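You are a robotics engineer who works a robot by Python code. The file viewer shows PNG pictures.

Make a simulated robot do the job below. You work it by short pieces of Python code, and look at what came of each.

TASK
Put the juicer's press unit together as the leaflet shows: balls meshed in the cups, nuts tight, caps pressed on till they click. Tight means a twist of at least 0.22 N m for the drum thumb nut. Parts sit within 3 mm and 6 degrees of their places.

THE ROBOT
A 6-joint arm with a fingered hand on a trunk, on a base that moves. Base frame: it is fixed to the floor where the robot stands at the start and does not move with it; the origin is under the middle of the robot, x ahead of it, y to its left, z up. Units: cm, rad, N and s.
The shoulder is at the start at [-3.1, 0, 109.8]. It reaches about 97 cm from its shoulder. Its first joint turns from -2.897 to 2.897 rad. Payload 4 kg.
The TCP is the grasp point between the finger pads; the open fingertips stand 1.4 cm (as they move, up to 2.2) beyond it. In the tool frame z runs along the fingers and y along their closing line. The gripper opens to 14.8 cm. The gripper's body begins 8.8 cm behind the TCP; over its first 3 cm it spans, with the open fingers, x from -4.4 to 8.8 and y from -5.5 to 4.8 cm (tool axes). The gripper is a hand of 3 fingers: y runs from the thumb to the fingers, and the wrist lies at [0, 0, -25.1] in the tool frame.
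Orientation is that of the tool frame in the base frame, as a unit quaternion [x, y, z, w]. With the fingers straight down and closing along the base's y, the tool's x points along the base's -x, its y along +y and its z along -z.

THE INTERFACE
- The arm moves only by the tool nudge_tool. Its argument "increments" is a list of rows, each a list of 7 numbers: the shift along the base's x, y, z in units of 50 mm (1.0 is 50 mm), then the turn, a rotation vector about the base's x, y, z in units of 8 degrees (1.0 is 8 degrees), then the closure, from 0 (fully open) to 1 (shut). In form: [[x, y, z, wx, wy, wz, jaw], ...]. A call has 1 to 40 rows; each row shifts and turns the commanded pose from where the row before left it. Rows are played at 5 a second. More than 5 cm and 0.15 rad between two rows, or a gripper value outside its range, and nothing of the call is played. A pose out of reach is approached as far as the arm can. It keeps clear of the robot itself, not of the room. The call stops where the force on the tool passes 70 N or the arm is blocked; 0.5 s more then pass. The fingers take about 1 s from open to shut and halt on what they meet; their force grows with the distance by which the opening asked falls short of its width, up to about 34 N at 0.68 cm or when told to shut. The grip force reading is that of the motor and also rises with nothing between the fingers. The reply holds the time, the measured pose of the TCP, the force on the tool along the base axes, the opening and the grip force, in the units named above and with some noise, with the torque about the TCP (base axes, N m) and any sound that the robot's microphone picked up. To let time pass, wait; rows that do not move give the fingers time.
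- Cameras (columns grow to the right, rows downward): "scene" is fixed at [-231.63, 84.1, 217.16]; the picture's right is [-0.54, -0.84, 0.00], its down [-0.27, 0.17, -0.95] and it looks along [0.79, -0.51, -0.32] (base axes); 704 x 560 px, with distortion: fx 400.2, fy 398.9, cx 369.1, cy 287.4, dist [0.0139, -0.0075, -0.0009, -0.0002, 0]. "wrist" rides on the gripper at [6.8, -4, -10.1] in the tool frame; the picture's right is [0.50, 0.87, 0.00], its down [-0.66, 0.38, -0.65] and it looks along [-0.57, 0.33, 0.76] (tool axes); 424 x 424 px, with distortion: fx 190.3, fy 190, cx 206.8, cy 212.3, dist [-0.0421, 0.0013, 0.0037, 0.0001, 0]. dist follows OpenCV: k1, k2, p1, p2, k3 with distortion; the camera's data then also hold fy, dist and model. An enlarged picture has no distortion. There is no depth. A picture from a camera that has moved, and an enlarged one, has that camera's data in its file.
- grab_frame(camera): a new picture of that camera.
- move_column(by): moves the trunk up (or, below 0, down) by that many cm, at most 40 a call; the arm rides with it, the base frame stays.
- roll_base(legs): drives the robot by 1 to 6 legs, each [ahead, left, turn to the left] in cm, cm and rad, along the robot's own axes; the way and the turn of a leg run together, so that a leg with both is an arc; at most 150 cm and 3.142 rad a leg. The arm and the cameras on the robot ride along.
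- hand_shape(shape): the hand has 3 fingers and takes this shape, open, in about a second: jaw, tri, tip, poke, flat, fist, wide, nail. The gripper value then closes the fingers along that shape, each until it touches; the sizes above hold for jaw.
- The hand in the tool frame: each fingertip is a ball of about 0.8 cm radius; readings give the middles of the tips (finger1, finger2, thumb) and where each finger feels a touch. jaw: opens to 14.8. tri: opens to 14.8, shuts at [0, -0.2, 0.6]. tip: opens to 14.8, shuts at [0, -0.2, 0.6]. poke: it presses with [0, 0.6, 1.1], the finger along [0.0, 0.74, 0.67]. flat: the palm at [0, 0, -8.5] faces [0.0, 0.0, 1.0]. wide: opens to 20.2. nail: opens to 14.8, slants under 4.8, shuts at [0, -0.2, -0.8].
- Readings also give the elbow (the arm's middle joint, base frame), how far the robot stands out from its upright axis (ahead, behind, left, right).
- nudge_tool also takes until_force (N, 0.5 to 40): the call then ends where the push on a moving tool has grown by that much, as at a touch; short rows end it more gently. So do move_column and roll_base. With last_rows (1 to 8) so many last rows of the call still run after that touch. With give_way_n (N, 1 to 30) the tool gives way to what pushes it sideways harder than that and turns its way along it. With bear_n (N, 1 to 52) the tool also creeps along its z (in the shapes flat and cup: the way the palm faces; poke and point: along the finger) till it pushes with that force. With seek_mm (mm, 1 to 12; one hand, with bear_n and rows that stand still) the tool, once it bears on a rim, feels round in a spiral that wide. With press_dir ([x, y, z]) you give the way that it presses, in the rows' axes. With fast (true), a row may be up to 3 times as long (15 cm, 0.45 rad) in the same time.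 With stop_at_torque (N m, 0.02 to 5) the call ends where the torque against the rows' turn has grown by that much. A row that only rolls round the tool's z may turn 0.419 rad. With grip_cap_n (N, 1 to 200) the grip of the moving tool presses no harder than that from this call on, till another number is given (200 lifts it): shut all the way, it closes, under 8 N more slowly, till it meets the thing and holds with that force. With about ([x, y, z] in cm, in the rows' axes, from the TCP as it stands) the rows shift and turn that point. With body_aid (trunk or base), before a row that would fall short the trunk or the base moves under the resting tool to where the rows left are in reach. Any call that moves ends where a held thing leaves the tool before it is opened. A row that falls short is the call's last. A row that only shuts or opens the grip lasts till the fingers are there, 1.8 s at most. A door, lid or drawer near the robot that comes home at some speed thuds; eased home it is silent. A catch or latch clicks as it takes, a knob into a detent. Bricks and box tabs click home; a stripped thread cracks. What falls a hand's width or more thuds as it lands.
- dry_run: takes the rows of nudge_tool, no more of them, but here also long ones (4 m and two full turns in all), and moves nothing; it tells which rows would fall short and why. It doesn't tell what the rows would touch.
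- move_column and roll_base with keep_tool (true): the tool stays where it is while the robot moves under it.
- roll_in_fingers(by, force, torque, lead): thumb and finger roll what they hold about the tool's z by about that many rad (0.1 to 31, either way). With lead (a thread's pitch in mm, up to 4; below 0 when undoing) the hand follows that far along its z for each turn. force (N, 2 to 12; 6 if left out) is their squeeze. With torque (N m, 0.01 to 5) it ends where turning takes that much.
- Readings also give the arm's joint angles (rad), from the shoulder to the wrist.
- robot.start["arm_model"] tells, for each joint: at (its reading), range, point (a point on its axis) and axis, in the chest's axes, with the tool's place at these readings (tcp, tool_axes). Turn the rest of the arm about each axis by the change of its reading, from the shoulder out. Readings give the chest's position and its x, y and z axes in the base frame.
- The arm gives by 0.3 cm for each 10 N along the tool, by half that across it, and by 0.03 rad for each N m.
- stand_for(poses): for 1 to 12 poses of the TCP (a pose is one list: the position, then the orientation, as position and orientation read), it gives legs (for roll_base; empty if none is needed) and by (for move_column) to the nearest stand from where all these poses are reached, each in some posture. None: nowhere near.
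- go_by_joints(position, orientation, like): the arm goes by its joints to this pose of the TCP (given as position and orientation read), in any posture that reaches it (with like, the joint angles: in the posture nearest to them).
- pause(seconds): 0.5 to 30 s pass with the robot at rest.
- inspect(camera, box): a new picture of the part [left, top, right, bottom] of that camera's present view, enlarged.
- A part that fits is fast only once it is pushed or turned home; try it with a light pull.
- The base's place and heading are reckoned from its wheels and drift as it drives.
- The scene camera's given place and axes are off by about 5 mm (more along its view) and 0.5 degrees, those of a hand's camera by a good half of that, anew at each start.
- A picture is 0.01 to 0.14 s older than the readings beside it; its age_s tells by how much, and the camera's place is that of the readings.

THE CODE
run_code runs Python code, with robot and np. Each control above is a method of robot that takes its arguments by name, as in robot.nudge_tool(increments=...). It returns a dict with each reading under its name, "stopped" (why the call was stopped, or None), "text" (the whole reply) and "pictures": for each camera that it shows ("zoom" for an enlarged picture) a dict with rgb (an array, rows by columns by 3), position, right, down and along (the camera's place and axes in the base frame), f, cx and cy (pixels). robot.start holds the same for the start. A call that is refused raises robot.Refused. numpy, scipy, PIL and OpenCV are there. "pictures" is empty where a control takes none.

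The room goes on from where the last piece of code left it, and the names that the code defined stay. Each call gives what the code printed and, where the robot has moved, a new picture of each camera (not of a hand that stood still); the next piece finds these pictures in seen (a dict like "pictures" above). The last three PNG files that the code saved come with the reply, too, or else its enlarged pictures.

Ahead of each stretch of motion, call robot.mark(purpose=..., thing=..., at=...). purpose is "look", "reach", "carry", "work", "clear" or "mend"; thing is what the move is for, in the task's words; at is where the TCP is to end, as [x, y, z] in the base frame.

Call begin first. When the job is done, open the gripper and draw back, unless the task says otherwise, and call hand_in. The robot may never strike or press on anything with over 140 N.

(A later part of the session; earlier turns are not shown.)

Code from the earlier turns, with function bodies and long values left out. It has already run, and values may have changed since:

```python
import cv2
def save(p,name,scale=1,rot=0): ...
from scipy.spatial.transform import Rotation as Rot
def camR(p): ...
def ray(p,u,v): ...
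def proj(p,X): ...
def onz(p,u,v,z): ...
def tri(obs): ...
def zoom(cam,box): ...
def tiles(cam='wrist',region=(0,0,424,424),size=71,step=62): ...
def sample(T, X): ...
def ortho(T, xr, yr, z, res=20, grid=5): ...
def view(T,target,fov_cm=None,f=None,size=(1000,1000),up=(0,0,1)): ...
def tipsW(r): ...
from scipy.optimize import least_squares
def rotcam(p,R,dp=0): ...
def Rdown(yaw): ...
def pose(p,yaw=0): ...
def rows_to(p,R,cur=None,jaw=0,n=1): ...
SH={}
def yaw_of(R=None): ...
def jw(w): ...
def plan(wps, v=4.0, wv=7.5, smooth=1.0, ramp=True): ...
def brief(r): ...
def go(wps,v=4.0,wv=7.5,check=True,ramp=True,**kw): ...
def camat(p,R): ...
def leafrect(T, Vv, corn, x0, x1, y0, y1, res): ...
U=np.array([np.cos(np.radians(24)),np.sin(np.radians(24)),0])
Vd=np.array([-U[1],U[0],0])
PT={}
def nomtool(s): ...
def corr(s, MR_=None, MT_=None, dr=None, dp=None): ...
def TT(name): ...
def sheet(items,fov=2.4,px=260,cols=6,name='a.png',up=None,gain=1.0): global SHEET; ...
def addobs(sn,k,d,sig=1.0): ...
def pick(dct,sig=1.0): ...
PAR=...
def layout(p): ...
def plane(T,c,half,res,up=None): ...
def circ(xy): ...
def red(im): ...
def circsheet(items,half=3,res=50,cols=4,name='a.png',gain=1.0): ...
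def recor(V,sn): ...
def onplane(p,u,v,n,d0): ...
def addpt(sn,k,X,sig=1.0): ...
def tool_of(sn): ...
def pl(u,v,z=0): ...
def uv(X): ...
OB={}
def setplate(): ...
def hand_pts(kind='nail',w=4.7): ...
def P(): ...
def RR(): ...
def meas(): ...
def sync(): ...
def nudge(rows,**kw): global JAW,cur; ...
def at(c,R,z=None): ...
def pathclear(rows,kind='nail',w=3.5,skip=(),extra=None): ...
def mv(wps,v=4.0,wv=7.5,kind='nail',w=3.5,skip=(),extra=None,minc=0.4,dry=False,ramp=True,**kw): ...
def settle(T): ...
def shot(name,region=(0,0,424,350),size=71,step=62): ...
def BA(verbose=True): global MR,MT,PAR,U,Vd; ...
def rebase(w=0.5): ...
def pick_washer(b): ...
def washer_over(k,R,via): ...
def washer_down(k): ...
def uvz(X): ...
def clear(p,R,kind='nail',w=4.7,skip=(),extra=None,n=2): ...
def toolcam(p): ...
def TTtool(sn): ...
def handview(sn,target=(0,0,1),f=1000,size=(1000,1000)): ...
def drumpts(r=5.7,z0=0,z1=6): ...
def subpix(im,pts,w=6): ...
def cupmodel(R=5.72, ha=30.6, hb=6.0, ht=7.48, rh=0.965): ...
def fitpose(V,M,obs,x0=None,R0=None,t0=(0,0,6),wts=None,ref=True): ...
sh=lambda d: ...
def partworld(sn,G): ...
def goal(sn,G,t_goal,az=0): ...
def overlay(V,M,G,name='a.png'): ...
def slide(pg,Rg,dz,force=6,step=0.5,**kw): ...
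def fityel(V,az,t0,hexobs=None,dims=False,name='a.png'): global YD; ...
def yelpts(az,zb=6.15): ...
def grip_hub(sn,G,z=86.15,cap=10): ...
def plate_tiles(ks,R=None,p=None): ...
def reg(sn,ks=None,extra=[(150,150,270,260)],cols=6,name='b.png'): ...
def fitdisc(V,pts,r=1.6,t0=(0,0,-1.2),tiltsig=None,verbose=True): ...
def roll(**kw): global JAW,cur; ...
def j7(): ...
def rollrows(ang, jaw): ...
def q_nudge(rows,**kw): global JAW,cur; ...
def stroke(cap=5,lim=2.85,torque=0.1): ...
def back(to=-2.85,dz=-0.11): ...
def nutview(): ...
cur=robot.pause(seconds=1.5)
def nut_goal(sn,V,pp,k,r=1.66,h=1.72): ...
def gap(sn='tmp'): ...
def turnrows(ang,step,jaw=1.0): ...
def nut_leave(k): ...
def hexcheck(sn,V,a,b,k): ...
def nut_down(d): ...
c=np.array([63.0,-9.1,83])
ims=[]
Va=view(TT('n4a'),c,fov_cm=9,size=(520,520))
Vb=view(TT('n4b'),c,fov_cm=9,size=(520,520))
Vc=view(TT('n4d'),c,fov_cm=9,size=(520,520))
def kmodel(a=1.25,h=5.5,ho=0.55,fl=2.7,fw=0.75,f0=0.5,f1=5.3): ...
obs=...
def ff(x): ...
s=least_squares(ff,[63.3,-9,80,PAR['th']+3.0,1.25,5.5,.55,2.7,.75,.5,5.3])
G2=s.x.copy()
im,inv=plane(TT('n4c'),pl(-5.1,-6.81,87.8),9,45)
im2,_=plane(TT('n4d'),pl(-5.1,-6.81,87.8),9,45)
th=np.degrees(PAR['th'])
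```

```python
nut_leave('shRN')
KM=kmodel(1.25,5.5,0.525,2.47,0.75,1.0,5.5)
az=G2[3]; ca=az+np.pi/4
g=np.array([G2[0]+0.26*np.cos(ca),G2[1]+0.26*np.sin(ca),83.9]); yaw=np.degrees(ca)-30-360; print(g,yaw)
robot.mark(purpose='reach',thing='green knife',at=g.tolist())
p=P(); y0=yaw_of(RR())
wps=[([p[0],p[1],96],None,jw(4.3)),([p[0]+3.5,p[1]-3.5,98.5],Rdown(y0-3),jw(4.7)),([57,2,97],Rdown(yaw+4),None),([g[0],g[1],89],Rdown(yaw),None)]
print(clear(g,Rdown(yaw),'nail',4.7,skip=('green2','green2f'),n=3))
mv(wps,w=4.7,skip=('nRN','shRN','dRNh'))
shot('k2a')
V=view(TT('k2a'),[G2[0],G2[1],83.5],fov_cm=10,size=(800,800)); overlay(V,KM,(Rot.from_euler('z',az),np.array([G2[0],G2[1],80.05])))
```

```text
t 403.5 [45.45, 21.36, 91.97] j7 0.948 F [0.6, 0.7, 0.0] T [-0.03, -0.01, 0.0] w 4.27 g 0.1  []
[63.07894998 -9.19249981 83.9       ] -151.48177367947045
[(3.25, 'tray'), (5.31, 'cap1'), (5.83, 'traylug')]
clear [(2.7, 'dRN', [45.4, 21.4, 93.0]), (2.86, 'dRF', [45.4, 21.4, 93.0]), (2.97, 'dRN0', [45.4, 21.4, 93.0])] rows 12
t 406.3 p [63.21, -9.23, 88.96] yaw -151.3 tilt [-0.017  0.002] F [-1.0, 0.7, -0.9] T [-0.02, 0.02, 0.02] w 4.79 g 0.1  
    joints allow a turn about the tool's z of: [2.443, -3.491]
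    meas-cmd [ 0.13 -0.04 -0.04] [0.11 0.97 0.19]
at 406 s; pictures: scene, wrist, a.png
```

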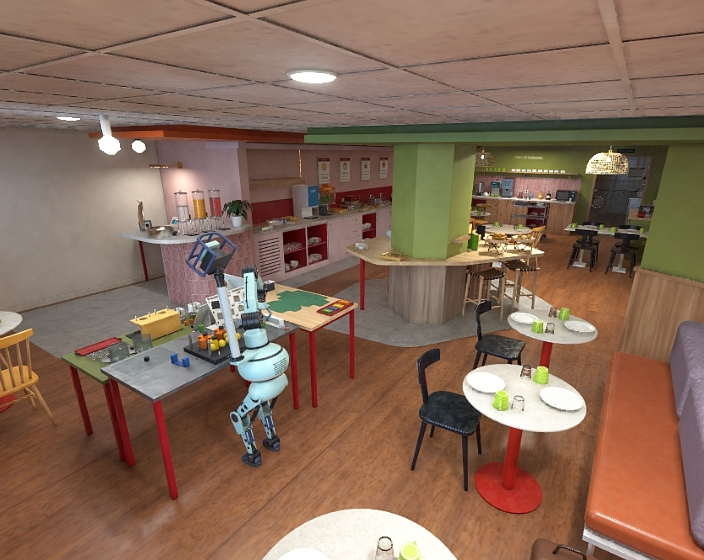

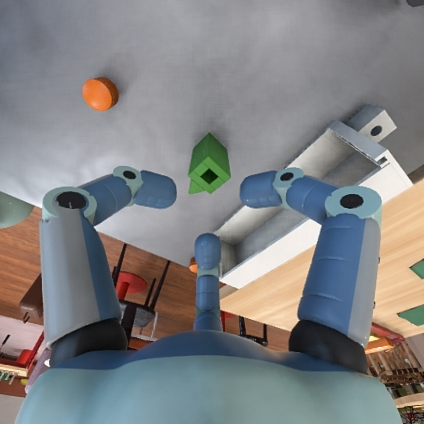

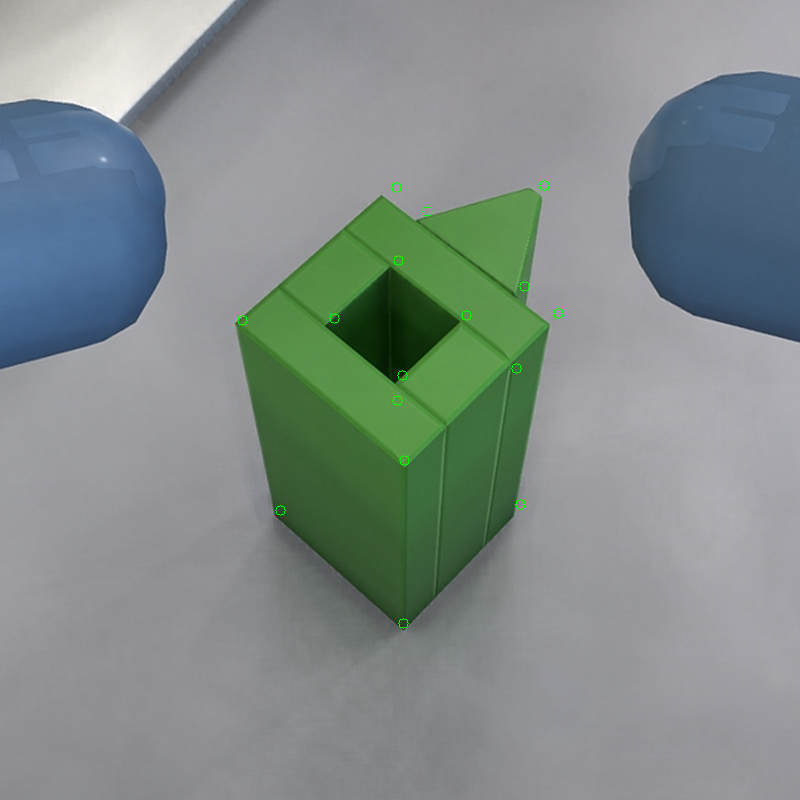

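```python
o={'tFL':(381,196),'tBL':(237,324),'tBR':(406,466),'tFR':(550,325),'hFL':(390,267),'hBL':(325,326),'hBR':(394,383),'hFR':(460,322),'bBL':(274,517),'bBR':(404,631),'bFR':(514,516)}
def ff(x):
    M=kmodel(*x[4:7]); R=Rot.from_euler('z',x[3]); e=[]
    for k,q in o.items(): e+=list(proj(V,R.apply(M[k])+x[:3])-q)
    e+= [(x[2]-80.05)*50]
    return np.array(e)
s=least_squares(ff,[63.2,-9,80,az,1.25,5.5,.525]); print(s.x.round(3),np.degrees(s.x[3]-PAR['th']),s.fun.round(0))
p0,M0=tool_of('k2a')
g=np.array([s.x[0]+0.26*np.cos(ca),s.x[1]+0.26*np.sin(ca),83.9]); g[:2]+=(P()-p0)[:2]; print(g,p0,P())
mv([(g,None,None)],v=2.2,w=4.7,skip=('green2','green2f'),until_force=5)
nudge([[0,0,0,0,0,0,1.0]],grip_cap_n=7)
print(cur['fingertips'],cur['touch'])
shot('k2b')
V=handview('k2b',(0,0,0.5),f=1500,size=(900,900)); save(V['rgb'],'a.png')
```

```text
[63.355 -8.892 80.05   3.391  1.231  5.571  0.528] 170.79804405171237 [ 7. -1. -1.  6. -6.  1. -0. -6.  1.  0.  1.  0.  2.  1.  0. -0.  2.  4.
 -4. -0. -1. -4.  0.]
[63.20682727 -9.05333617 83.9       ] [63.09175331 -9.2525235  88.82699485] [63.07894998 -9.19249981 89.        ]
clear [(3.32, 'tray', [63.2, -9.1, 83.9]), (5.25, 'cap1', [63.2, -9.1, 83.9]), (5.9, 'traylug', [63.2, -9.1, 83.9])] rows 4
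t 408.7 p [63.18, -8.97, 83.78] yaw -151.3 tilt [-0.015  0.002] F [0.2, -0.6, -0.6] T [0.0, 0.04, 0.0] w 4.79 g 0.0  
    joints allow a turn about the tool's z of: [2.443, -3.491]
    meas-cmd [-0.03  0.08 -0.12] [0.14 0.86 0.19]
t 410.4 p [63.19, -8.98, 83.81] yaw -151.3 tilt [-0.015  0.002] F [-0.2, 0.0, 0.1] T [-0.03, 0.03, 0.0] w 2.75 g 5.1  
    mean force: [-0.03, -0.03, 0.24]
    touch: [[1.26, 0.81, -0.68], [-1.33, 0.73, -0.93], [-0.14, -1.63, -0.92]]
    joints allow a turn about the tool's z of: [2.443, -3.491]
    meas-cmd [-0.02  0.07 -0.09] [0.14 0.86 0.19]
[[1.86, 0.87, -0.93], [-1.93, 0.93, -0.85], [0.01, -2.22, -0.84]] [[1.26, 0.81, -0.68], [-1.33, 0.73, -0.93], [-0.14, -1.63, -0.92]]
at 410 s; pictures: scene, wrist, a.png
```

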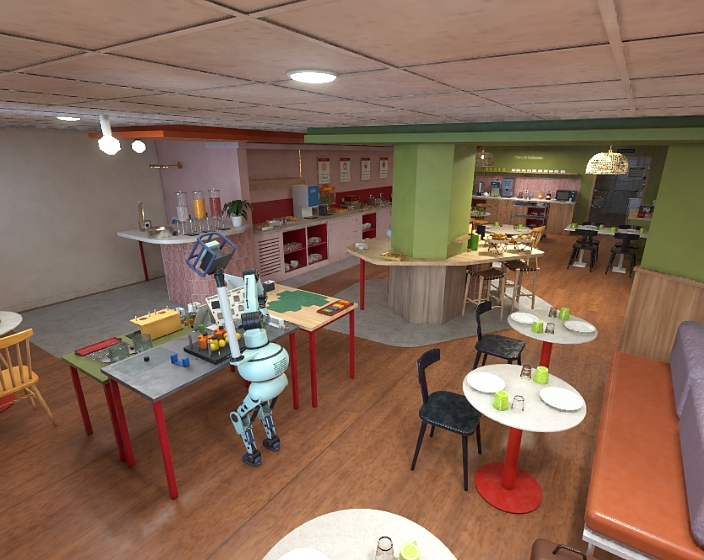

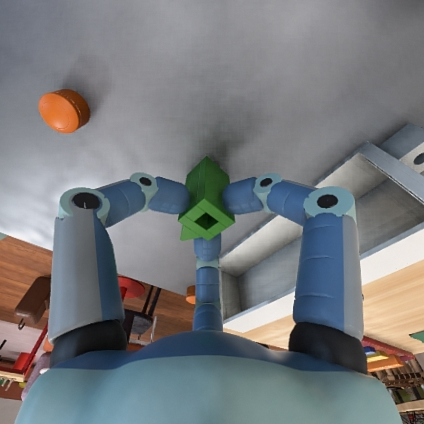

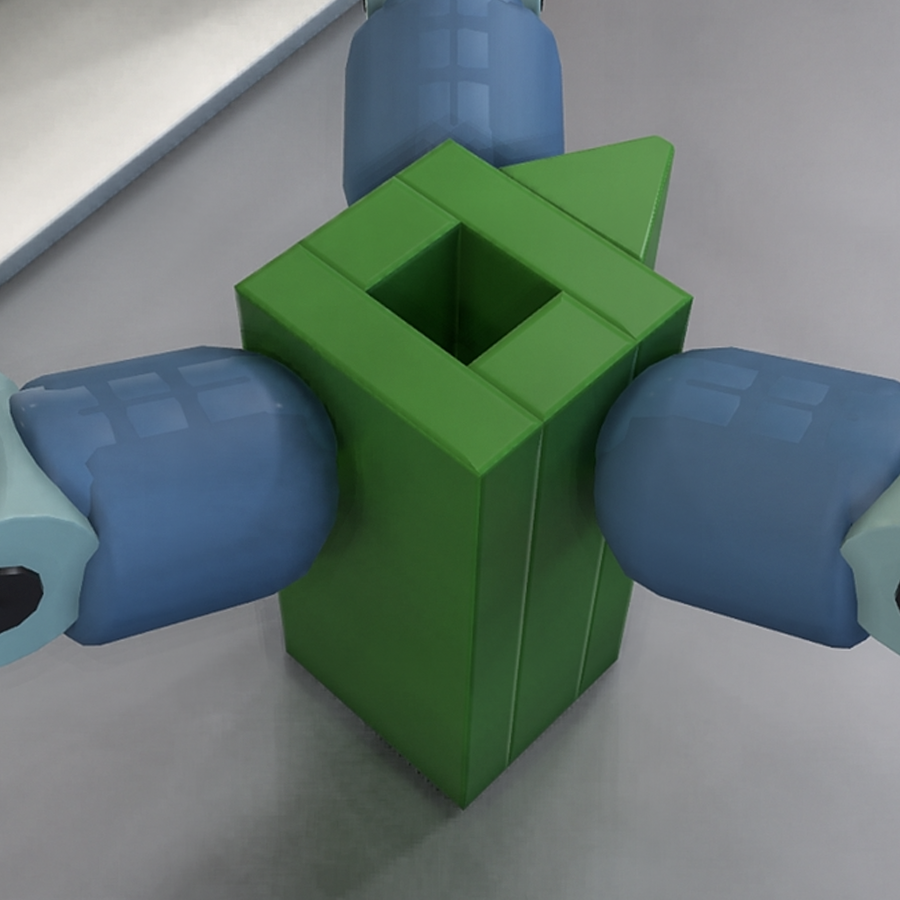

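```python
del OB['green2'],OB['green2f']
kex=np.array([[0.2,0.1,z,1.8] for z in(-1,0,1,2)])
s_=PT['sqR']; p=P()
ca2=PAR['th']+np.radians(135); gx=np.array([s_[0]+0.26*np.cos(ca2),s_[1]+0.26*np.sin(ca2)])
y1=-151.5-80.8
robot.mark(purpose='carry',thing='green knife',at=[gx[0],gx[1],87.3])
wps=[([p[0],p[1],87],None,None),([p[0]-1.5,p[1]+3,91.5],Rdown(-165),None),([57.5,9,95],Rdown(-210),None),([gx[0]+0.3,gx[1]-1.2,95],Rdown(y1+2),None),([gx[0],gx[1],92.4],Rdown(y1),None)]
mv(wps,v=2.4,w=3.0,skip=('plate',),extra=kex,minc=0.3)
reg('k2c',extra=[(150,110,270,260)])
V=handview('k2c',(0,0,1.5),f=1400,size=(900,1000)); save(V['rgb'],'a.png')
```

```text
clear [(1.12, 'postRF', [55.1, 16.9, 92.4]), (1.2, 'sqR', [55.1, 16.9, 92.4]), (1.28, 'dRF', [55.1, 16.9, 92.4])] rows 16
t 414.0 p [55.11, 16.76, 92.32] yaw 127.5 tilt [-0.011  0.01 ] F [-1.0, 0.5, -0.6] T [0.04, 0.01, 0.0] w 2.7 g 6.5  
    touch: [[1.05, 0.84, -0.63], [-1.38, 0.8, -0.8], [-0.2, -1.59, -0.7]]
    joints allow a turn about the tool's z of: [0.524, -5.411]
    meas-cmd [-0.   -0.1  -0.08] [ 0.56  0.62 -0.16]
at 414 s; pictures: scene, wrist, b.png, a.png
```

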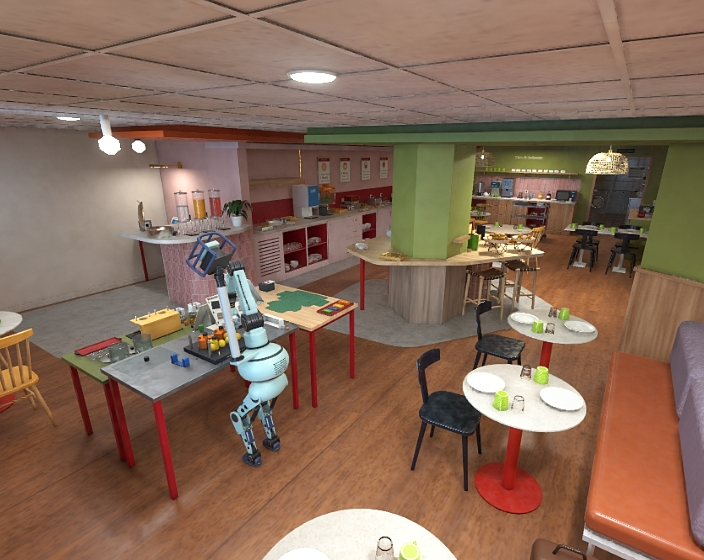

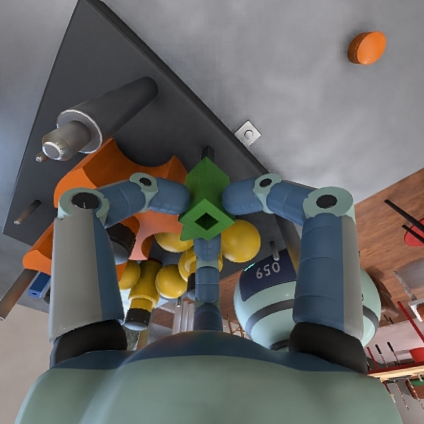

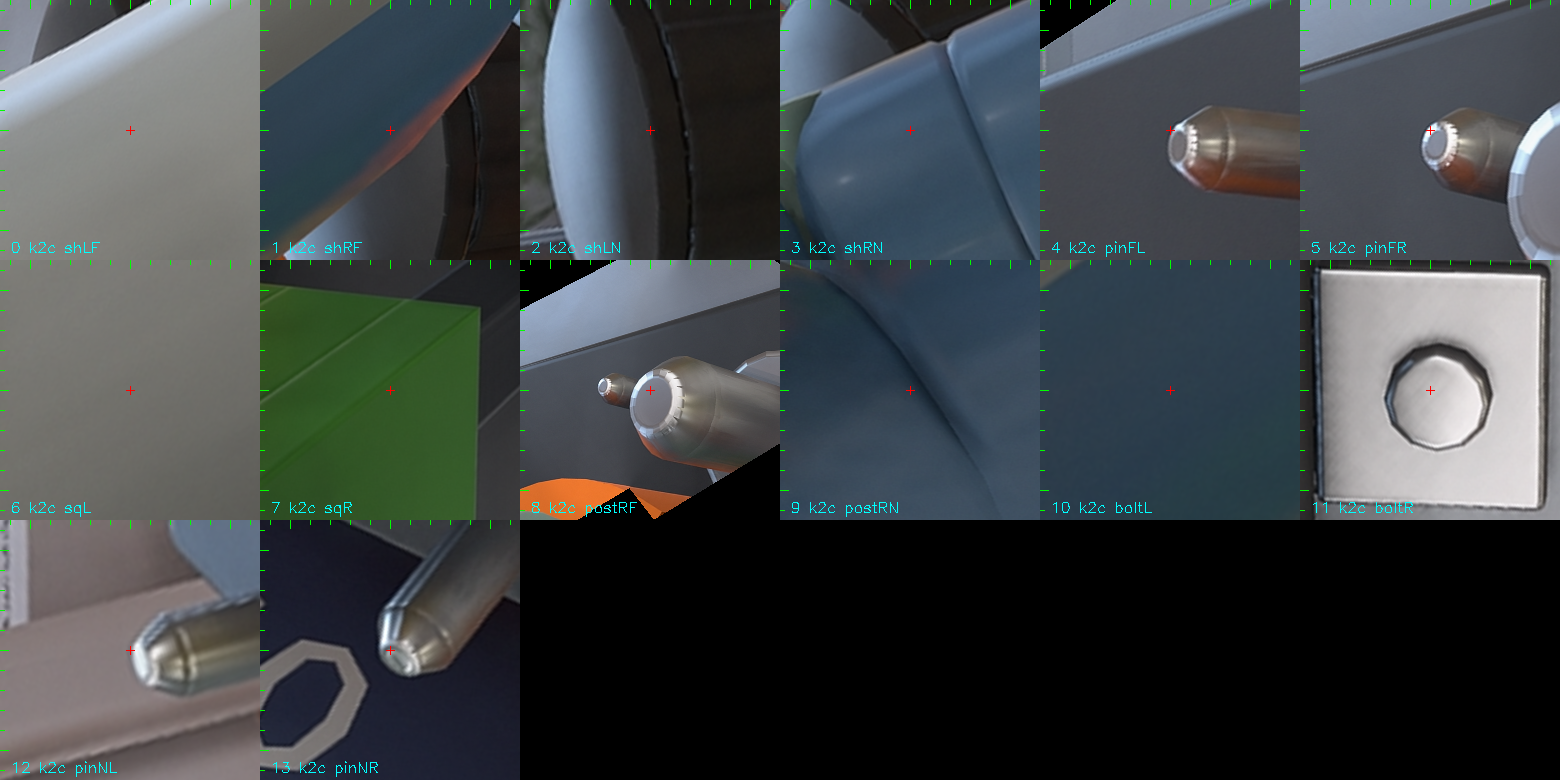

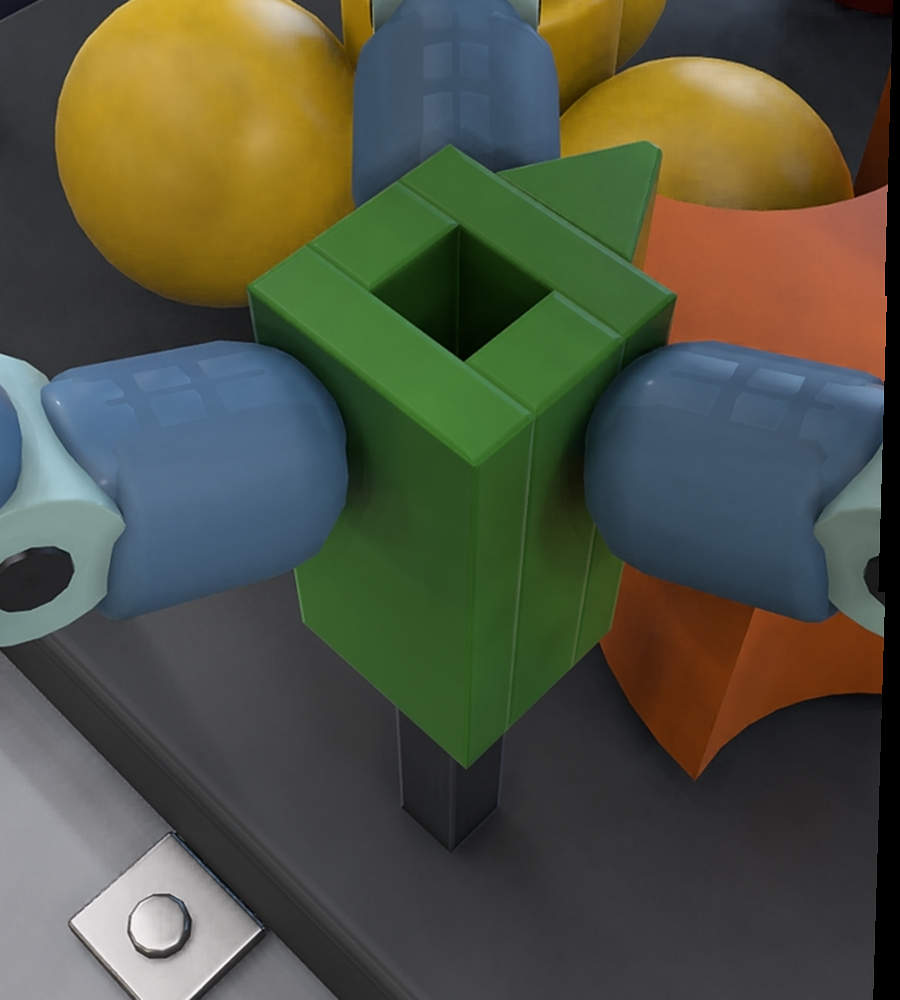

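```python
pick({4:(1183,148),5:(1437,146),8:(653,402),11:(1436,401),12:(143,661),13:(400,660)})
BA(False)
KM=kmodel(1.25,5.5,0.525,2.47,0.75,1.0,5.5)
o={'tFL':(450,143),'tBL':(247,286),'tBR':(476,467),'tFR':(678,297),'hFL':(458,225),'hBL':(371,292),'hBR':(463,360),'hFR':(553,292),'bBL':(303,623),'bBR':(467,770),'bFR':(612,630)}
Rk0=Rot.from_matrix(np.array([[np.cos(np.radians(75)),np.sin(np.radians(75)),0],[np.sin(np.radians(75)),-np.cos(np.radians(75)),0],[0,0,-1]]).T)
G=fitpose(V,KM,o,R0=Rk0,t0=(0,0,3.8),ref=False)
t,Rw=partworld('k2c',G)
p,M=tool_of('k2c'); W=dict(rotcam(V,M),position=p+M@V['position'])
pb=[onz(W,*q,83.4) for q in((402,806),(452,853),(499,806))]; print([uv(x).round(3) for x in pb],uv((pb[0]+pb[2])/2),uv(PT['sqR']))
pg,Rg=goal('k2c',G,[*PT['sqR'][:2],87.6],az=90)
```

```text
MR deg [ 0.28 -0.06  0.32] [0.02 0.03 0.07] MT [ 0.339 -0.098 -0.084] [0.021 0.021 0.06 ] rms 0.018 worst [(0.045, ('s0', 'sqR')), (0.056, ('s0', 'pinFL')), (0.073, ('s0', 'postRF'))]
x0,y0,th 47.328 29.652 23.49 [0.022 0.021 0.001]
rot deg [   0.16   -0.42 -119.  ] [0.38 0.47 0.52] t [ 0.153 -0.184  3.673] [0.046 0.034 0.067] res {'tFL': [7.9, 1.6], 'tBL': [-1.2, 7.7], 'tBR': [-7.3, -0.9], 'tFR': [0.9, -8.4], 'hFL': [2.6, 1.6], 'hBL': [0.8, 0.3], 'hBR': [2.2, 0.7], 'hFR': [0.7, -1.9], 'bBL': [-1.1, 5.2], 'bBR': [-5.9, 0.4], 'bFR': [0.3, -6.5]}
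k2c tool [55.21 16.75 92.31] part origin [55.412 16.775 88.634] uv [  2.283 -15.032] az(plate) 90.10 axis tilt deg (U,V) [ 0.65 -0.82]
[array([  1.684, -15.488]), array([  2.695, -15.496]), array([  2.691, -14.512])] [  2.18728113 -14.99998268] [  2.20584863 -15.01657658]
k2c tool [55.21 16.75 92.31] part origin [55.412 16.775 88.634] uv [  2.283 -15.032] az(plate) 90.10 axis tilt deg (U,V) [ 0.65 -0.82]
delta [-0.14  0.02 -1.04] [-0.5  -0.92 -0.1 ]
at 414 s; pictures: none, as the robot has not moved
```

```python
def kmodel2(ax,ay,h=5.5,ho=0.525):
    M={}
    for sx,nx in((1,'F'),(-1,'B')):
        for sy,ny in((1,'L'),(-1,'R')):
            M['t'+nx+ny]=[sx*ax,sy*ay,h];M['b'+nx+ny]=[sx*ax,sy*ay,0];M['h'+nx+ny]=[sx*ho,sy*ho,h]
    return {k:np.array(v) for k,v in M.items()}
def ff(x):
    M=kmodel2(x[6],x[7],5.5,x[8]); R=G[0]*Rot.from_rotvec(x[:3]); e=[]
    for k,q in o.items(): e+=list(proj(V,R.apply(M[k])+x[3:6])-q)
    return np.array(e)
s=least_squares(ff,[0,0,0,*G[1],1.25,1.25,.525]); print(s.x.round(3),s.fun.round(1))
KM=kmodel2(s.x[6],s.x[7],5.5,s.x[8]); Rk0=G[0]
G=fitpose(V,KM,o,R0=Rk0,t0=(0,0,3.8),ref=False)
pg,Rg=goal('k2c',G,[*pl(2.2,-15.01,0)[:2],87.7],az=90)
```

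```text
[ 0.005 -0.007 -0.006  0.234 -0.228  3.526  1.173  1.277  0.515] [-0.4  0.6 -1.1  0.2 -0.1 -0.3  0.3 -0.8  2.   1.1 -0.3 -0.1  0.3  1.2
 -0.5 -1.6  0.6 -0.7 -0.2  0.1 -0.6  0.4]
rot deg [ 0.28 -0.43 -0.36] [0.08 0.09 0.13] t [ 0.234 -0.228  3.526] [0.011 0.008 0.016] res {'tFL': [-0.4, 0.6], 'tBL': [-1.1, 0.2], 'tBR': [-0.1, -0.3], 'tFR': [0.3, -0.8], 'hFL': [2.0, 1.1], 'hBL': [-0.3, -0.1], 'hBR': [0.3, 1.2], 'hFR': [-0.5, -1.6], 'bBL': [0.6, -0.7], 'bBR': [-0.2, 0.1], 'bFR': [-0.6, 0.4]}
k2c tool [55.21 16.75 92.31] part origin [55.497 16.736 88.78 ] uv [  2.345 -15.102] az(plate) 89.73 axis tilt deg (U,V) [ 0.93 -1.25]
delta [-0.25  0.07 -1.09] [-0.78 -1.35  0.26]
at 414 s; pictures: none, as the robot has not moved
```

```python
KM=kmodel2(1.2,1.3,5.6,0.525)
G=fitpose(V,KM,o,R0=Rk0,t0=(0,0,3.8),ref=False)
for f in cur['fingertips']: print(G[0].inv().apply(np.array(f)-G[1]).round(2))
for f in cur['touch']: print('touch',G[0].inv().apply(np.array(f)-G[1]).round(2))
pg,Rg=goal('k2c',G,[*pl(2.2,-15.01,0)[:2],87.7],az=90)
# check with k2a
Vk=view(TT('k2a'),[G2[0],G2[1],83.5],fov_cm=10,size=(800,800))
ok={'tFL':(381,196),'tBL':(237,324),'tBR':(406,466),'tFR':(550,325),'hFL':(390,267),'hBL':(325,326),'hBR':(394,383),'hFR':(460,322),'bBL':(274,517),'bBR':(404,631),'bFR':(514,516)}
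fitpose(Vk,KM,ok,R0=Rot.from_euler('z',3.39),t0=(63.3,-8.9,80),ref=False)
```

```text
rot deg [ 0.25 -0.39 -0.35] [0.08 0.09 0.13] t [ 0.101 -0.154  3.789] [0.011 0.008 0.016] res {'tFL': [0.1, 0.7], 'tBL': [-1.2, 0.6], 'tBR': [-0.5, -0.3], 'tFR': [0.4, -1.3], 'hFL': [2.1, 1.2], 'hBL': [-0.2, -0.1], 'hBR': [0.4, 1.1], 'hFR': [-0.6, -1.6], 'bBL': [0.4, -0.4], 'bBR': [-0.5, 0.1], 'bFR': [-0.5, 0.0]}
[-1.78  0.6   4.67]
[1.74 1.6  4.61]
[ 0.64 -1.93  4.65]
touch [-1.13  0.78  4.42]
touch [1.23 1.34 4.57]
touch [ 0.68 -1.27  4.5 ]
k2c tool [55.21 16.75 92.31] part origin [55.355 16.799 88.519] uv [  2.239 -14.987] az(plate) 89.75 axis tilt deg (U,V) [ 0.9  -1.22]
delta [-0.11  0.01 -0.82] [-0.75 -1.31  0.24]
rot deg [-0.06  0.15  0.04] [0.11 0.11 0.16] t [63.318 -8.973 79.841] [0.012 0.015 0.035] res {'tFL': [0.1, -0.5], 'tBL': [-1.6, -0.0], 'tBR': [-0.4, 0.7], 'tFR': [-0.0, -0.9], 'hFL': [0.3, 1.4], 'hBL': [1.7, 0.3], 'hBR': [1.3, -0.8], 'hFR': [-1.4, -0.2], 'bBL': [0.7, -0.6], 'bBR': [-0.2, 0.2], 'bFR': [-0.5, 0.5]}
at 414 s; pictures: none, as the robot has not moved
```

```python
rows=plan([(pg,Rg,None)],v=1.0,ramp=False)+[[0,0,-0.25/5,0,0,0,1.0]]*4+[[0,0,-0.45/5,0,0,0,1.0]]*7+[[0,0,-0.2/5,0,0,0,1.0]]*4
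print(pathclear(rows,'nail',2.8,skip=('sqR',)))
nudge(rows,until_force=4)
shot('k2d',[(120,110,300,270)])
V=handview('k2d',(0,0,1.5),f=1400,size=(900,1000)); save(V['rgb'],'a.png')
```

```text
[(0.03, 'dRF', [55.0, 16.9, 86.6]), (1.14, 'postRF', [55.1, 16.9, 92.0]), (1.16, 'dRN', [55.0, 16.9, 86.6]), (1.17, 'dRN0', [55.0, 16.9, 86.6])]
t 417.6 p [55.16, 16.74, 87.31] yaw 127.8 tilt [0.017 0.003] F [0.5, 0.1, 1.1] T [0.01, -0.02, -0.03] w 2.71 g 7.0 STOP stopped in row 15: the force on the tool changed by as much as was asked; the commanded pose now lies on the row's line, as far along as the tool got
    touch: [[1.08, 0.92, -0.6], [-1.33, 0.73, -0.79], [-0.18, -1.74, -0.75]]
    joints allow a turn about the tool's z of: [0.524, -5.411]
    stopped in row 15: the force on the tool changed by as much as was asked; the commanded pose now lies on the row's line, as far along as the tool got
at 418 s; pictures: scene, wrist, a.png
```

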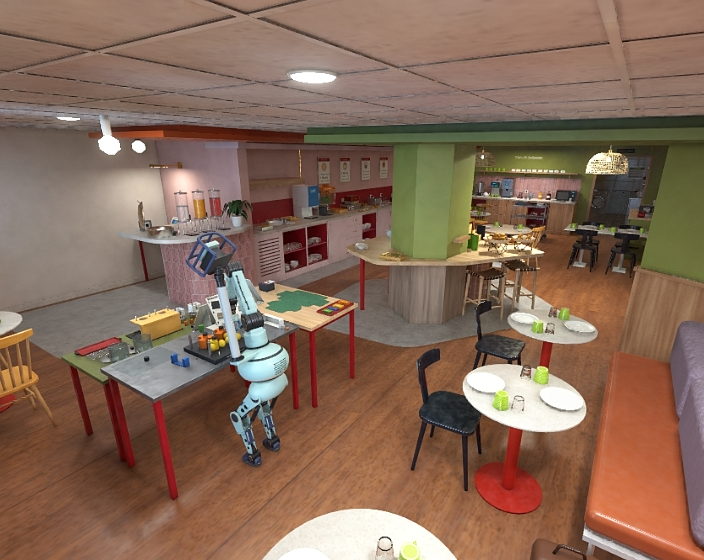

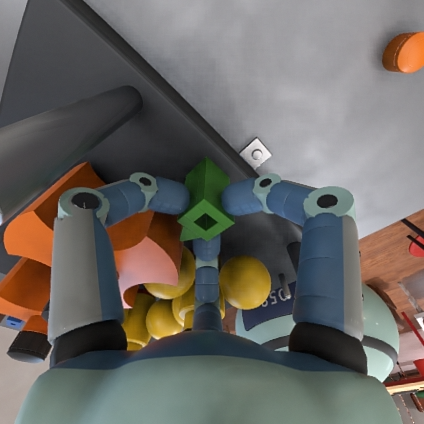

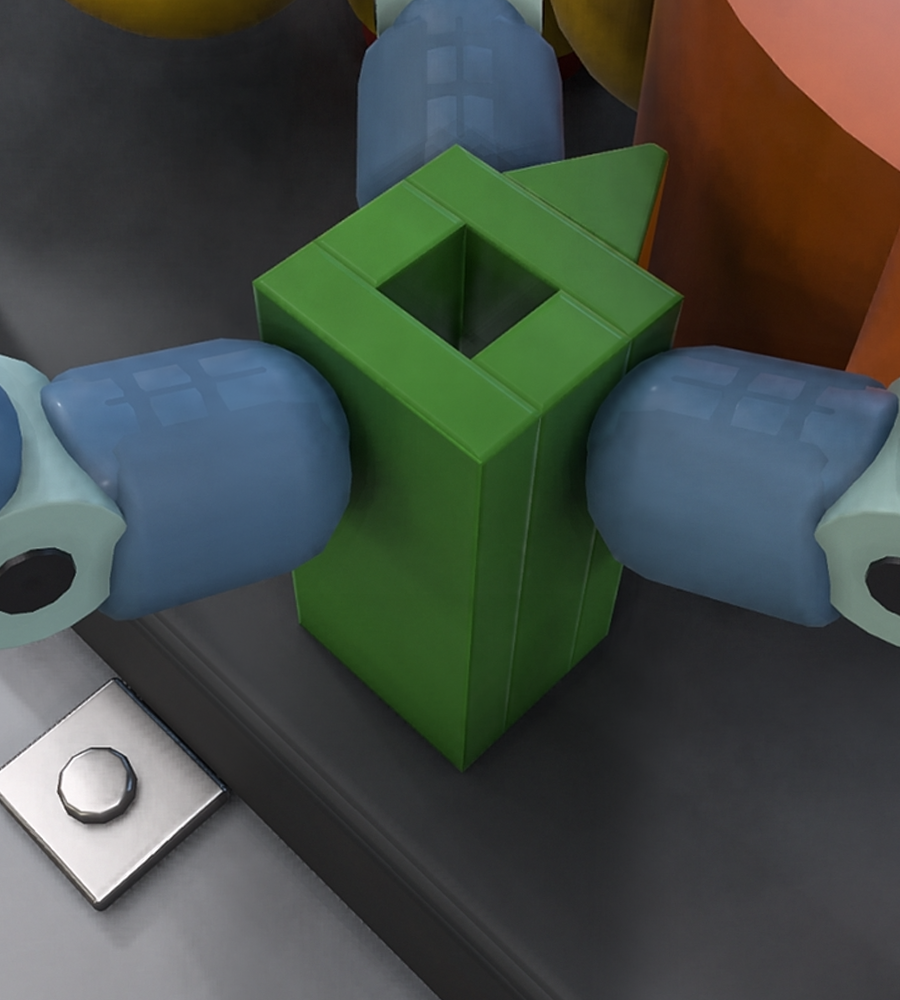

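```python
c=np.array([83.8,34.4,83])
ims=[];VS={}
for sn in ['s9','s19','s10','s8','s2','s16']:
    try:
        v=view(TT(sn),c,fov_cm=9,size=(520,520)); VS[sn]=v; im=v['rgb'].copy(); cv2.putText(im,sn+' '+str(uvz(v['position']).round(0)),(5,15),0,.5,(255,0,0),1); ims.append(im)
    except Exception as e: print(sn,e)
while len(ims)%3: ims.append(np.zeros_like(ims[0]))
save(np.vstack([np.hstack(ims[i:i+3]) for i in range(0,len(ims),3)]),'a.png')
z=zoom('scene',[195,255,305,375]); save(z['rgb'],'b.png')
```

```text
at 418 s; pictures: a.png, b.png
```

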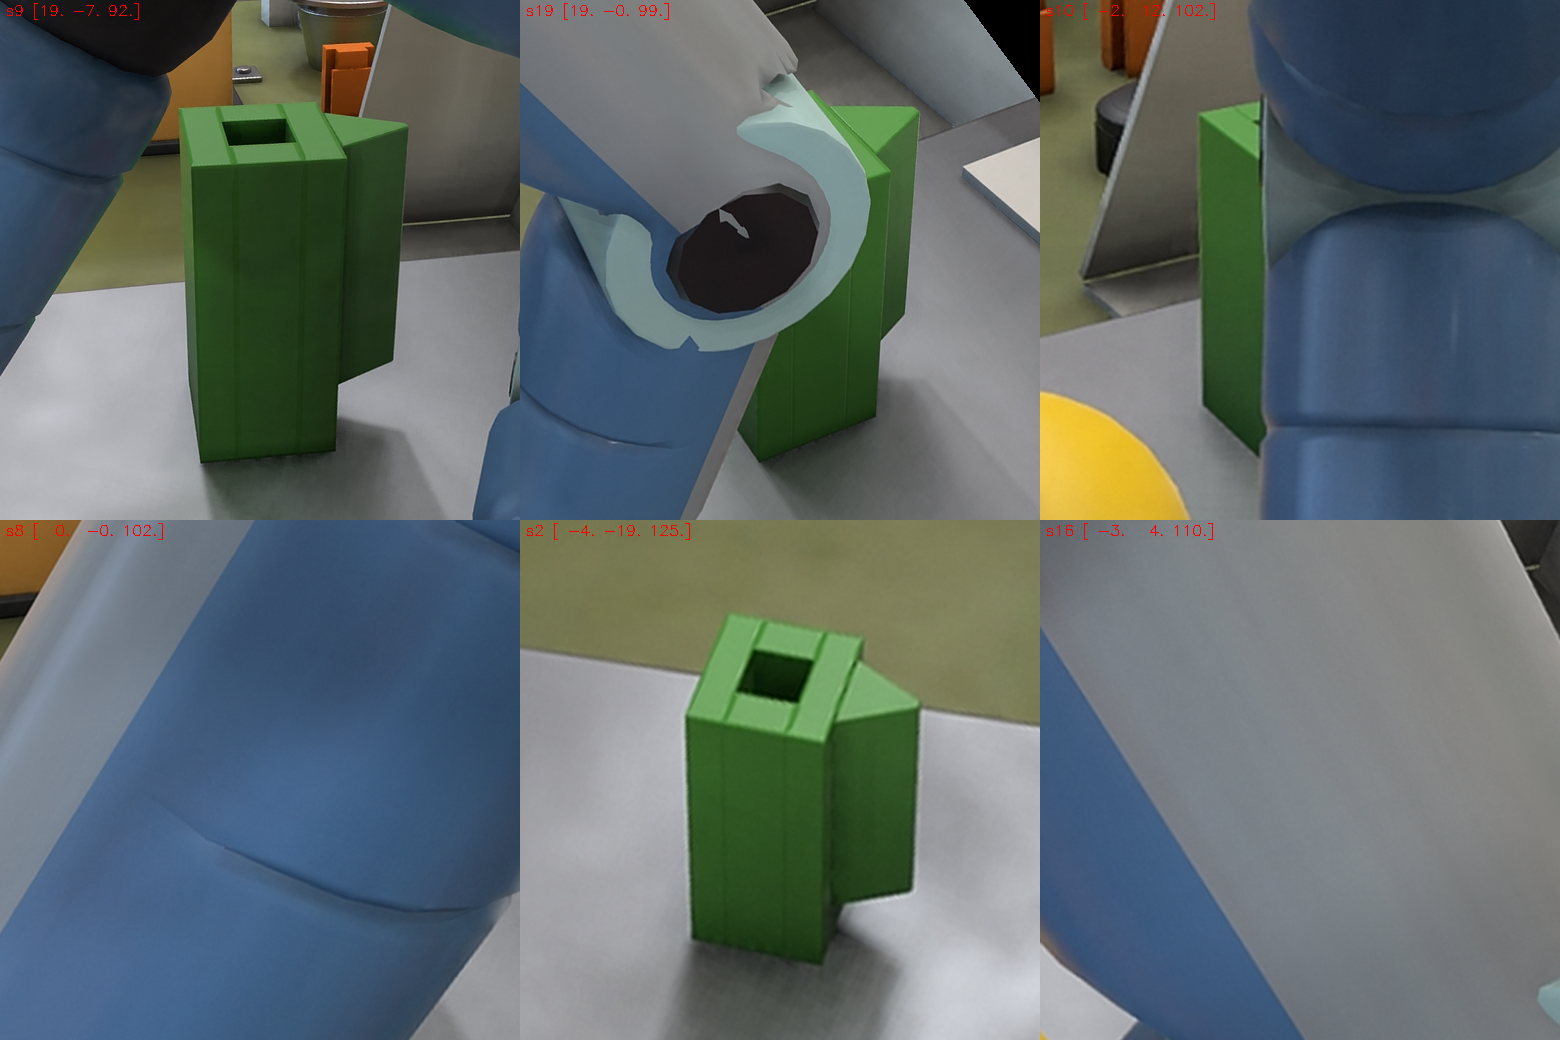

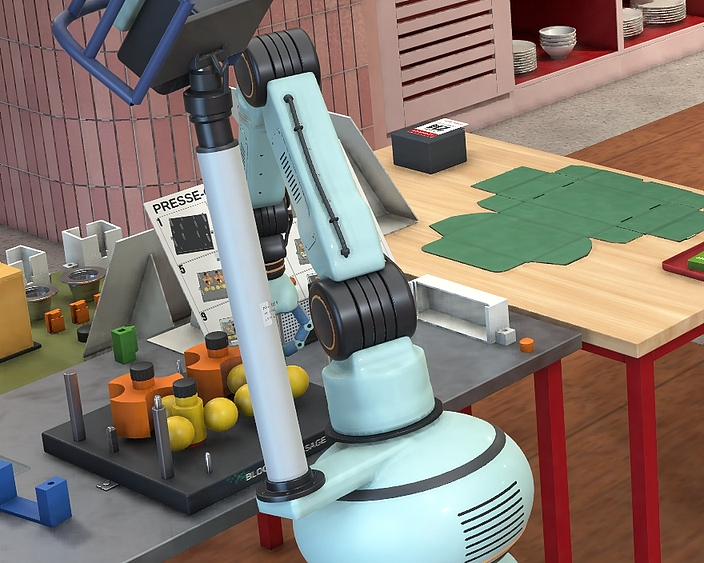

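```python
KM.update(ft=np.array([2.47,0,5.55]),fb=np.array([2.47,0,1.0]))
obs=[(VS['s9'],{'tBR':(191,167),'tFR':(346,158),'tBL':(179,109),'tFL':(318,102),'bBR':(201,463),'bFR':(335,450),'hBL':(223,122),'hFL':(286,119),'hFR':(291,143),'hBR':(228,146)},1),
(VS['s19'],{'bBR':(240,461),'bFR':(356,416),'tFR':(370,170)},1),
(VS['s2'],{'tBR':(166,195),'tFR':(305,223),'tBL':(210,94),'tFL':(344,118),'bBR':(172,418),'bFR':(302,444)},0.4)]
def ff(x):
    R=Rot.from_euler('z',x[3]); e=[]
    for V_,o_,w in obs:
        for k,q in o_.items(): e+=list(w*(proj(V_,R.apply(KM[k])+x[:3])-q))
    return np.array(e)
s=least_squares(ff,[83.8,34.4,80,PAR['th']-1.57]); print(s.x.round(3),uvz(s.x[:3]),np.degrees(s.x[3]-PAR['th']),s.fun.round(0)); G1=s.x.copy()
def tiltR(dirdeg,ang): # wrist leans toward plate azimuth dirdeg
    d=np.cos(np.radians(dirdeg))*U+np.sin(np.radians(dirdeg))*Vd
    return Rot.from_rotvec(np.cross([0,0,1],d)*np.radians(ang))
ca=G1[3]-np.pi/4
for yaw in (np.degrees(ca)-30,np.degrees(ca)+90):
  for t in(0,3,5,8):
    R=tiltR(165,t)*Rdown(yaw)
    g=np.array([G1[0]+0.26*np.cos(ca),G1[1]+0.26*np.sin(ca),84.7])+R.apply([0,0,0.85])
    rows=plan([([55,17,99],None,None),([65,25,99],Rdown(-190),None),([75,30,97],Rdown(-141),None),(g+[0,0,6],R,None),(g,R,None)],v=5,wv=20)
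    print(round(yaw),t,robot.dry_run(increments=rows)['text'][:200].replace('\n',' | '),clear(g,R,'nail',4.7,skip=('green1',)))
```

```text
[83.699 34.4   79.815 -1.212] [ 35.25 -10.14  79.82] -92.95062223101743 [ 1. -1.  2. -0. -1. -2. -2. -1.  0.  0.  1.  1. -0. -1. -1. -1.  5. -2.
  2. -1. -5.  2. -4.  0. -4.  2.  0.  3.  0.  3. -1.  2.  0.  3.  0.  3.
  0.  3.]
-144 0 every row is in reach | fingertips at the last pose, as now bent (base frame): [[85.5, 34.5, 84.7], [82.6, 32.4, 84.6], [82.3, 36.1, 84.7]] [(3.78, 'leaf'), (13.33, 'plate')]
-144 3 every row is in reach | fingertips at the last pose, as now bent (base frame): [[85.5, 34.5, 84.8], [82.6, 32.3, 84.5], [82.3, 36.0, 84.6]] [(3.67, 'leaf'), (13.08, 'plate')]
-144 5 every row is in reach | fingertips at the last pose, as now bent (base frame): [[85.5, 34.5, 84.8], [82.6, 32.3, 84.5], [82.3, 36.0, 84.6]] [(3.52, 'leaf'), (12.92, 'plate')]
-144 8 every row is in reach | fingertips at the last pose, as now bent (base frame): [[85.4, 34.5, 84.9], [82.6, 32.4, 84.4], [82.3, 36.1, 84.5]] [(3.34, 'leaf'), (12.68, 'plate')]
-24 0 every row is in reach | fingertips at the last pose, as now bent (base frame): [[82.4, 35.8, 84.7], [85.7, 34.4, 84.6], [82.6, 32.3, 84.7]] [(3.78, 'leaf'), (12.81, 'pinFR')]
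-24 3 every row is in reach | fingertips at the last pose, as now bent (base frame): [[82.3, 35.8, 84.6], [85.7, 34.4, 84.7], [82.6, 32.3, 84.6]] [(3.67, 'leaf'), (12.15, 'pinFR')]
-24 5 every row is in reach | fingertips at the last pose, as now bent (base frame): [[82.4, 35.8, 84.6], [85.7, 34.4, 84.8], [82.6, 32.3, 84.6]] [(3.52, 'leaf'), (11.71, 'pinFR')]
-24 8 every row is in reach | fingertips at the last pose, as now bent (base frame): [[82.4, 35.8, 84.5], [85.7, 34.4, 84.9], [82.7, 32.3, 84.5]] [(3.34, 'leaf'), (11.07, 'pinFR')]
at 418 s; pictures: scene, wrist
```

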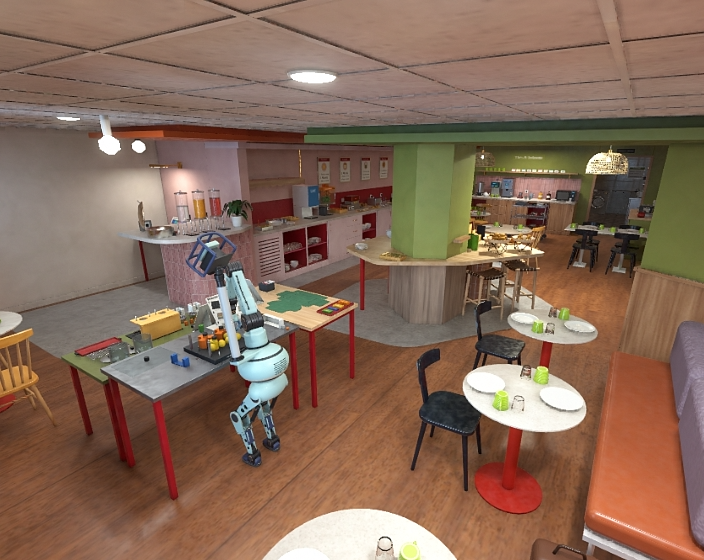

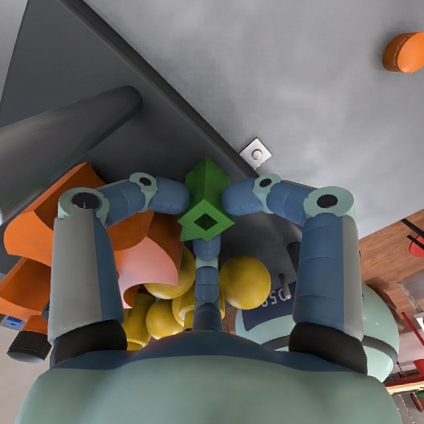

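```python
c=pl(42,-14,88)
ims=[];VW={}
for sn in ['s2','s10','s9','s0']:
    v=view(TT(sn),c,fov_cm=50,size=(700,700)); VW[sn]=v; im=v['rgb'].copy(); cv2.putText(im,sn+' '+str(uvz(v['position']).round(0)),(5,15),0,.5,(255,0,0),1); ims.append(im)
save(np.vstack([np.hstack(ims[i:i+2]) for i in range(0,len(ims),2)]),'a.png')
```

```text
at 418 s; pictures: a.png
```

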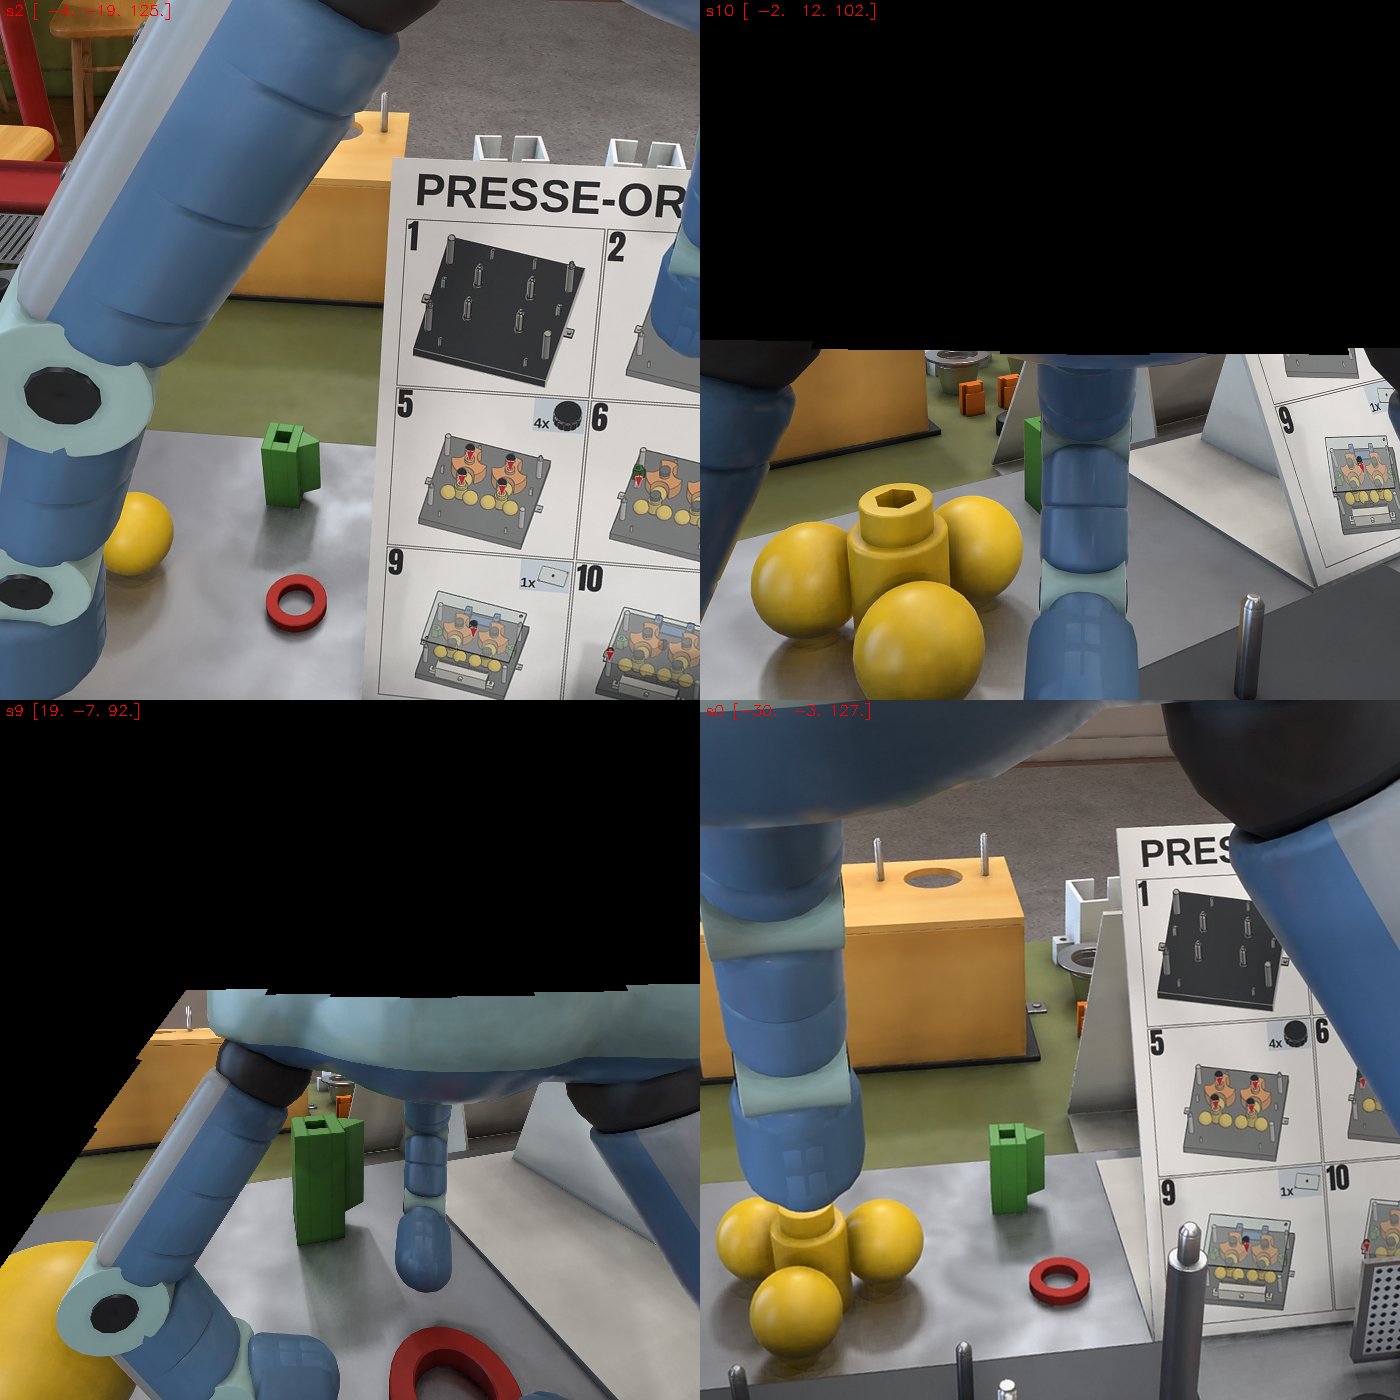

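```python
p=P(); robot.mark(purpose='clear',thing='green knife',at=[p[0],p[1],95])
nudge([[0,0,0,0,0,0,jw(3.7)]]); rebase(0.5)
OB['kR']=(*PT['sqR'][:2],1.8,89.0); OB['green1']=(G1[0],G1[1],1.8,85.6)
ca=G1[3]-np.pi/4; yaw=np.degrees(ca)-30
R1=tiltR(135,4)*Rdown(yaw)
g1=np.array([G1[0]+0.26*np.cos(ca),G1[1]+0.26*np.sin(ca),84.65])+R1.apply([0,0,0.85])
robot.mark(purpose='reach',thing='green knife',at=g1.tolist())
p=P()
wps=[([p[0]-0.1,p[1]-0.15,90.5],None,None),([p[0]-0.3,p[1]-0.3,96],None,None),([p[0]+2,p[1]+3,99.5],Rdown(-222),jw(4.7)),([70,31,98],tiltR(135,2)*Rdown(-170),None),(g1+[-3,0.5,8.5],R1,None),(g1+[0,0,4.5],R1,None)]
mv(wps,w=4.0,skip=('kR','sqR'),minc=0.1)
shot('k1a')
V=view(TT('k1a'),[G1[0],G1[1],83.5],fov_cm=10,size=(800,800)); overlay(V,KM,(Rot.from_euler('z',G1[3]),G1[:3]))
```

```text
t 418.9 p [55.16, 16.74, 87.28] yaw 127.8 tilt [0.018 0.   ] F [0.1, -0.8, 0.9] T [0.0, 0.01, -0.01] w 3.64 g 0.0  
    mean force: [0.25, -0.21, 0.53]
    joints allow a turn about the tool's z of: [0.524, -5.411]
    meas-cmd [ 0.    0.   -0.03] [-0.15 -0.05 -0.  ]
clear [(0.44, 'dRF', [55.1, 16.7, 88.3]), (0.85, 'postRF', [55.1, 16.7, 88.3]), (1.77, 'nRN', [55.1, 16.7, 88.3])] rows 17
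t 422.7 p [83.61, 34.19, 88.28] yaw -144.5 tilt [ 0.065 -0.027] F [-0.7, 0.4, 0.1] T [0.01, 0.01, 0.03] w 4.77 g 0.0  
    joints allow a turn about the tool's z of: [1.745, -4.189]
    meas-cmd [-0.04  0.05 -0.02] [-0.1  -0.03 -0.01]
at 423 s; pictures: scene, wrist, a.png
```

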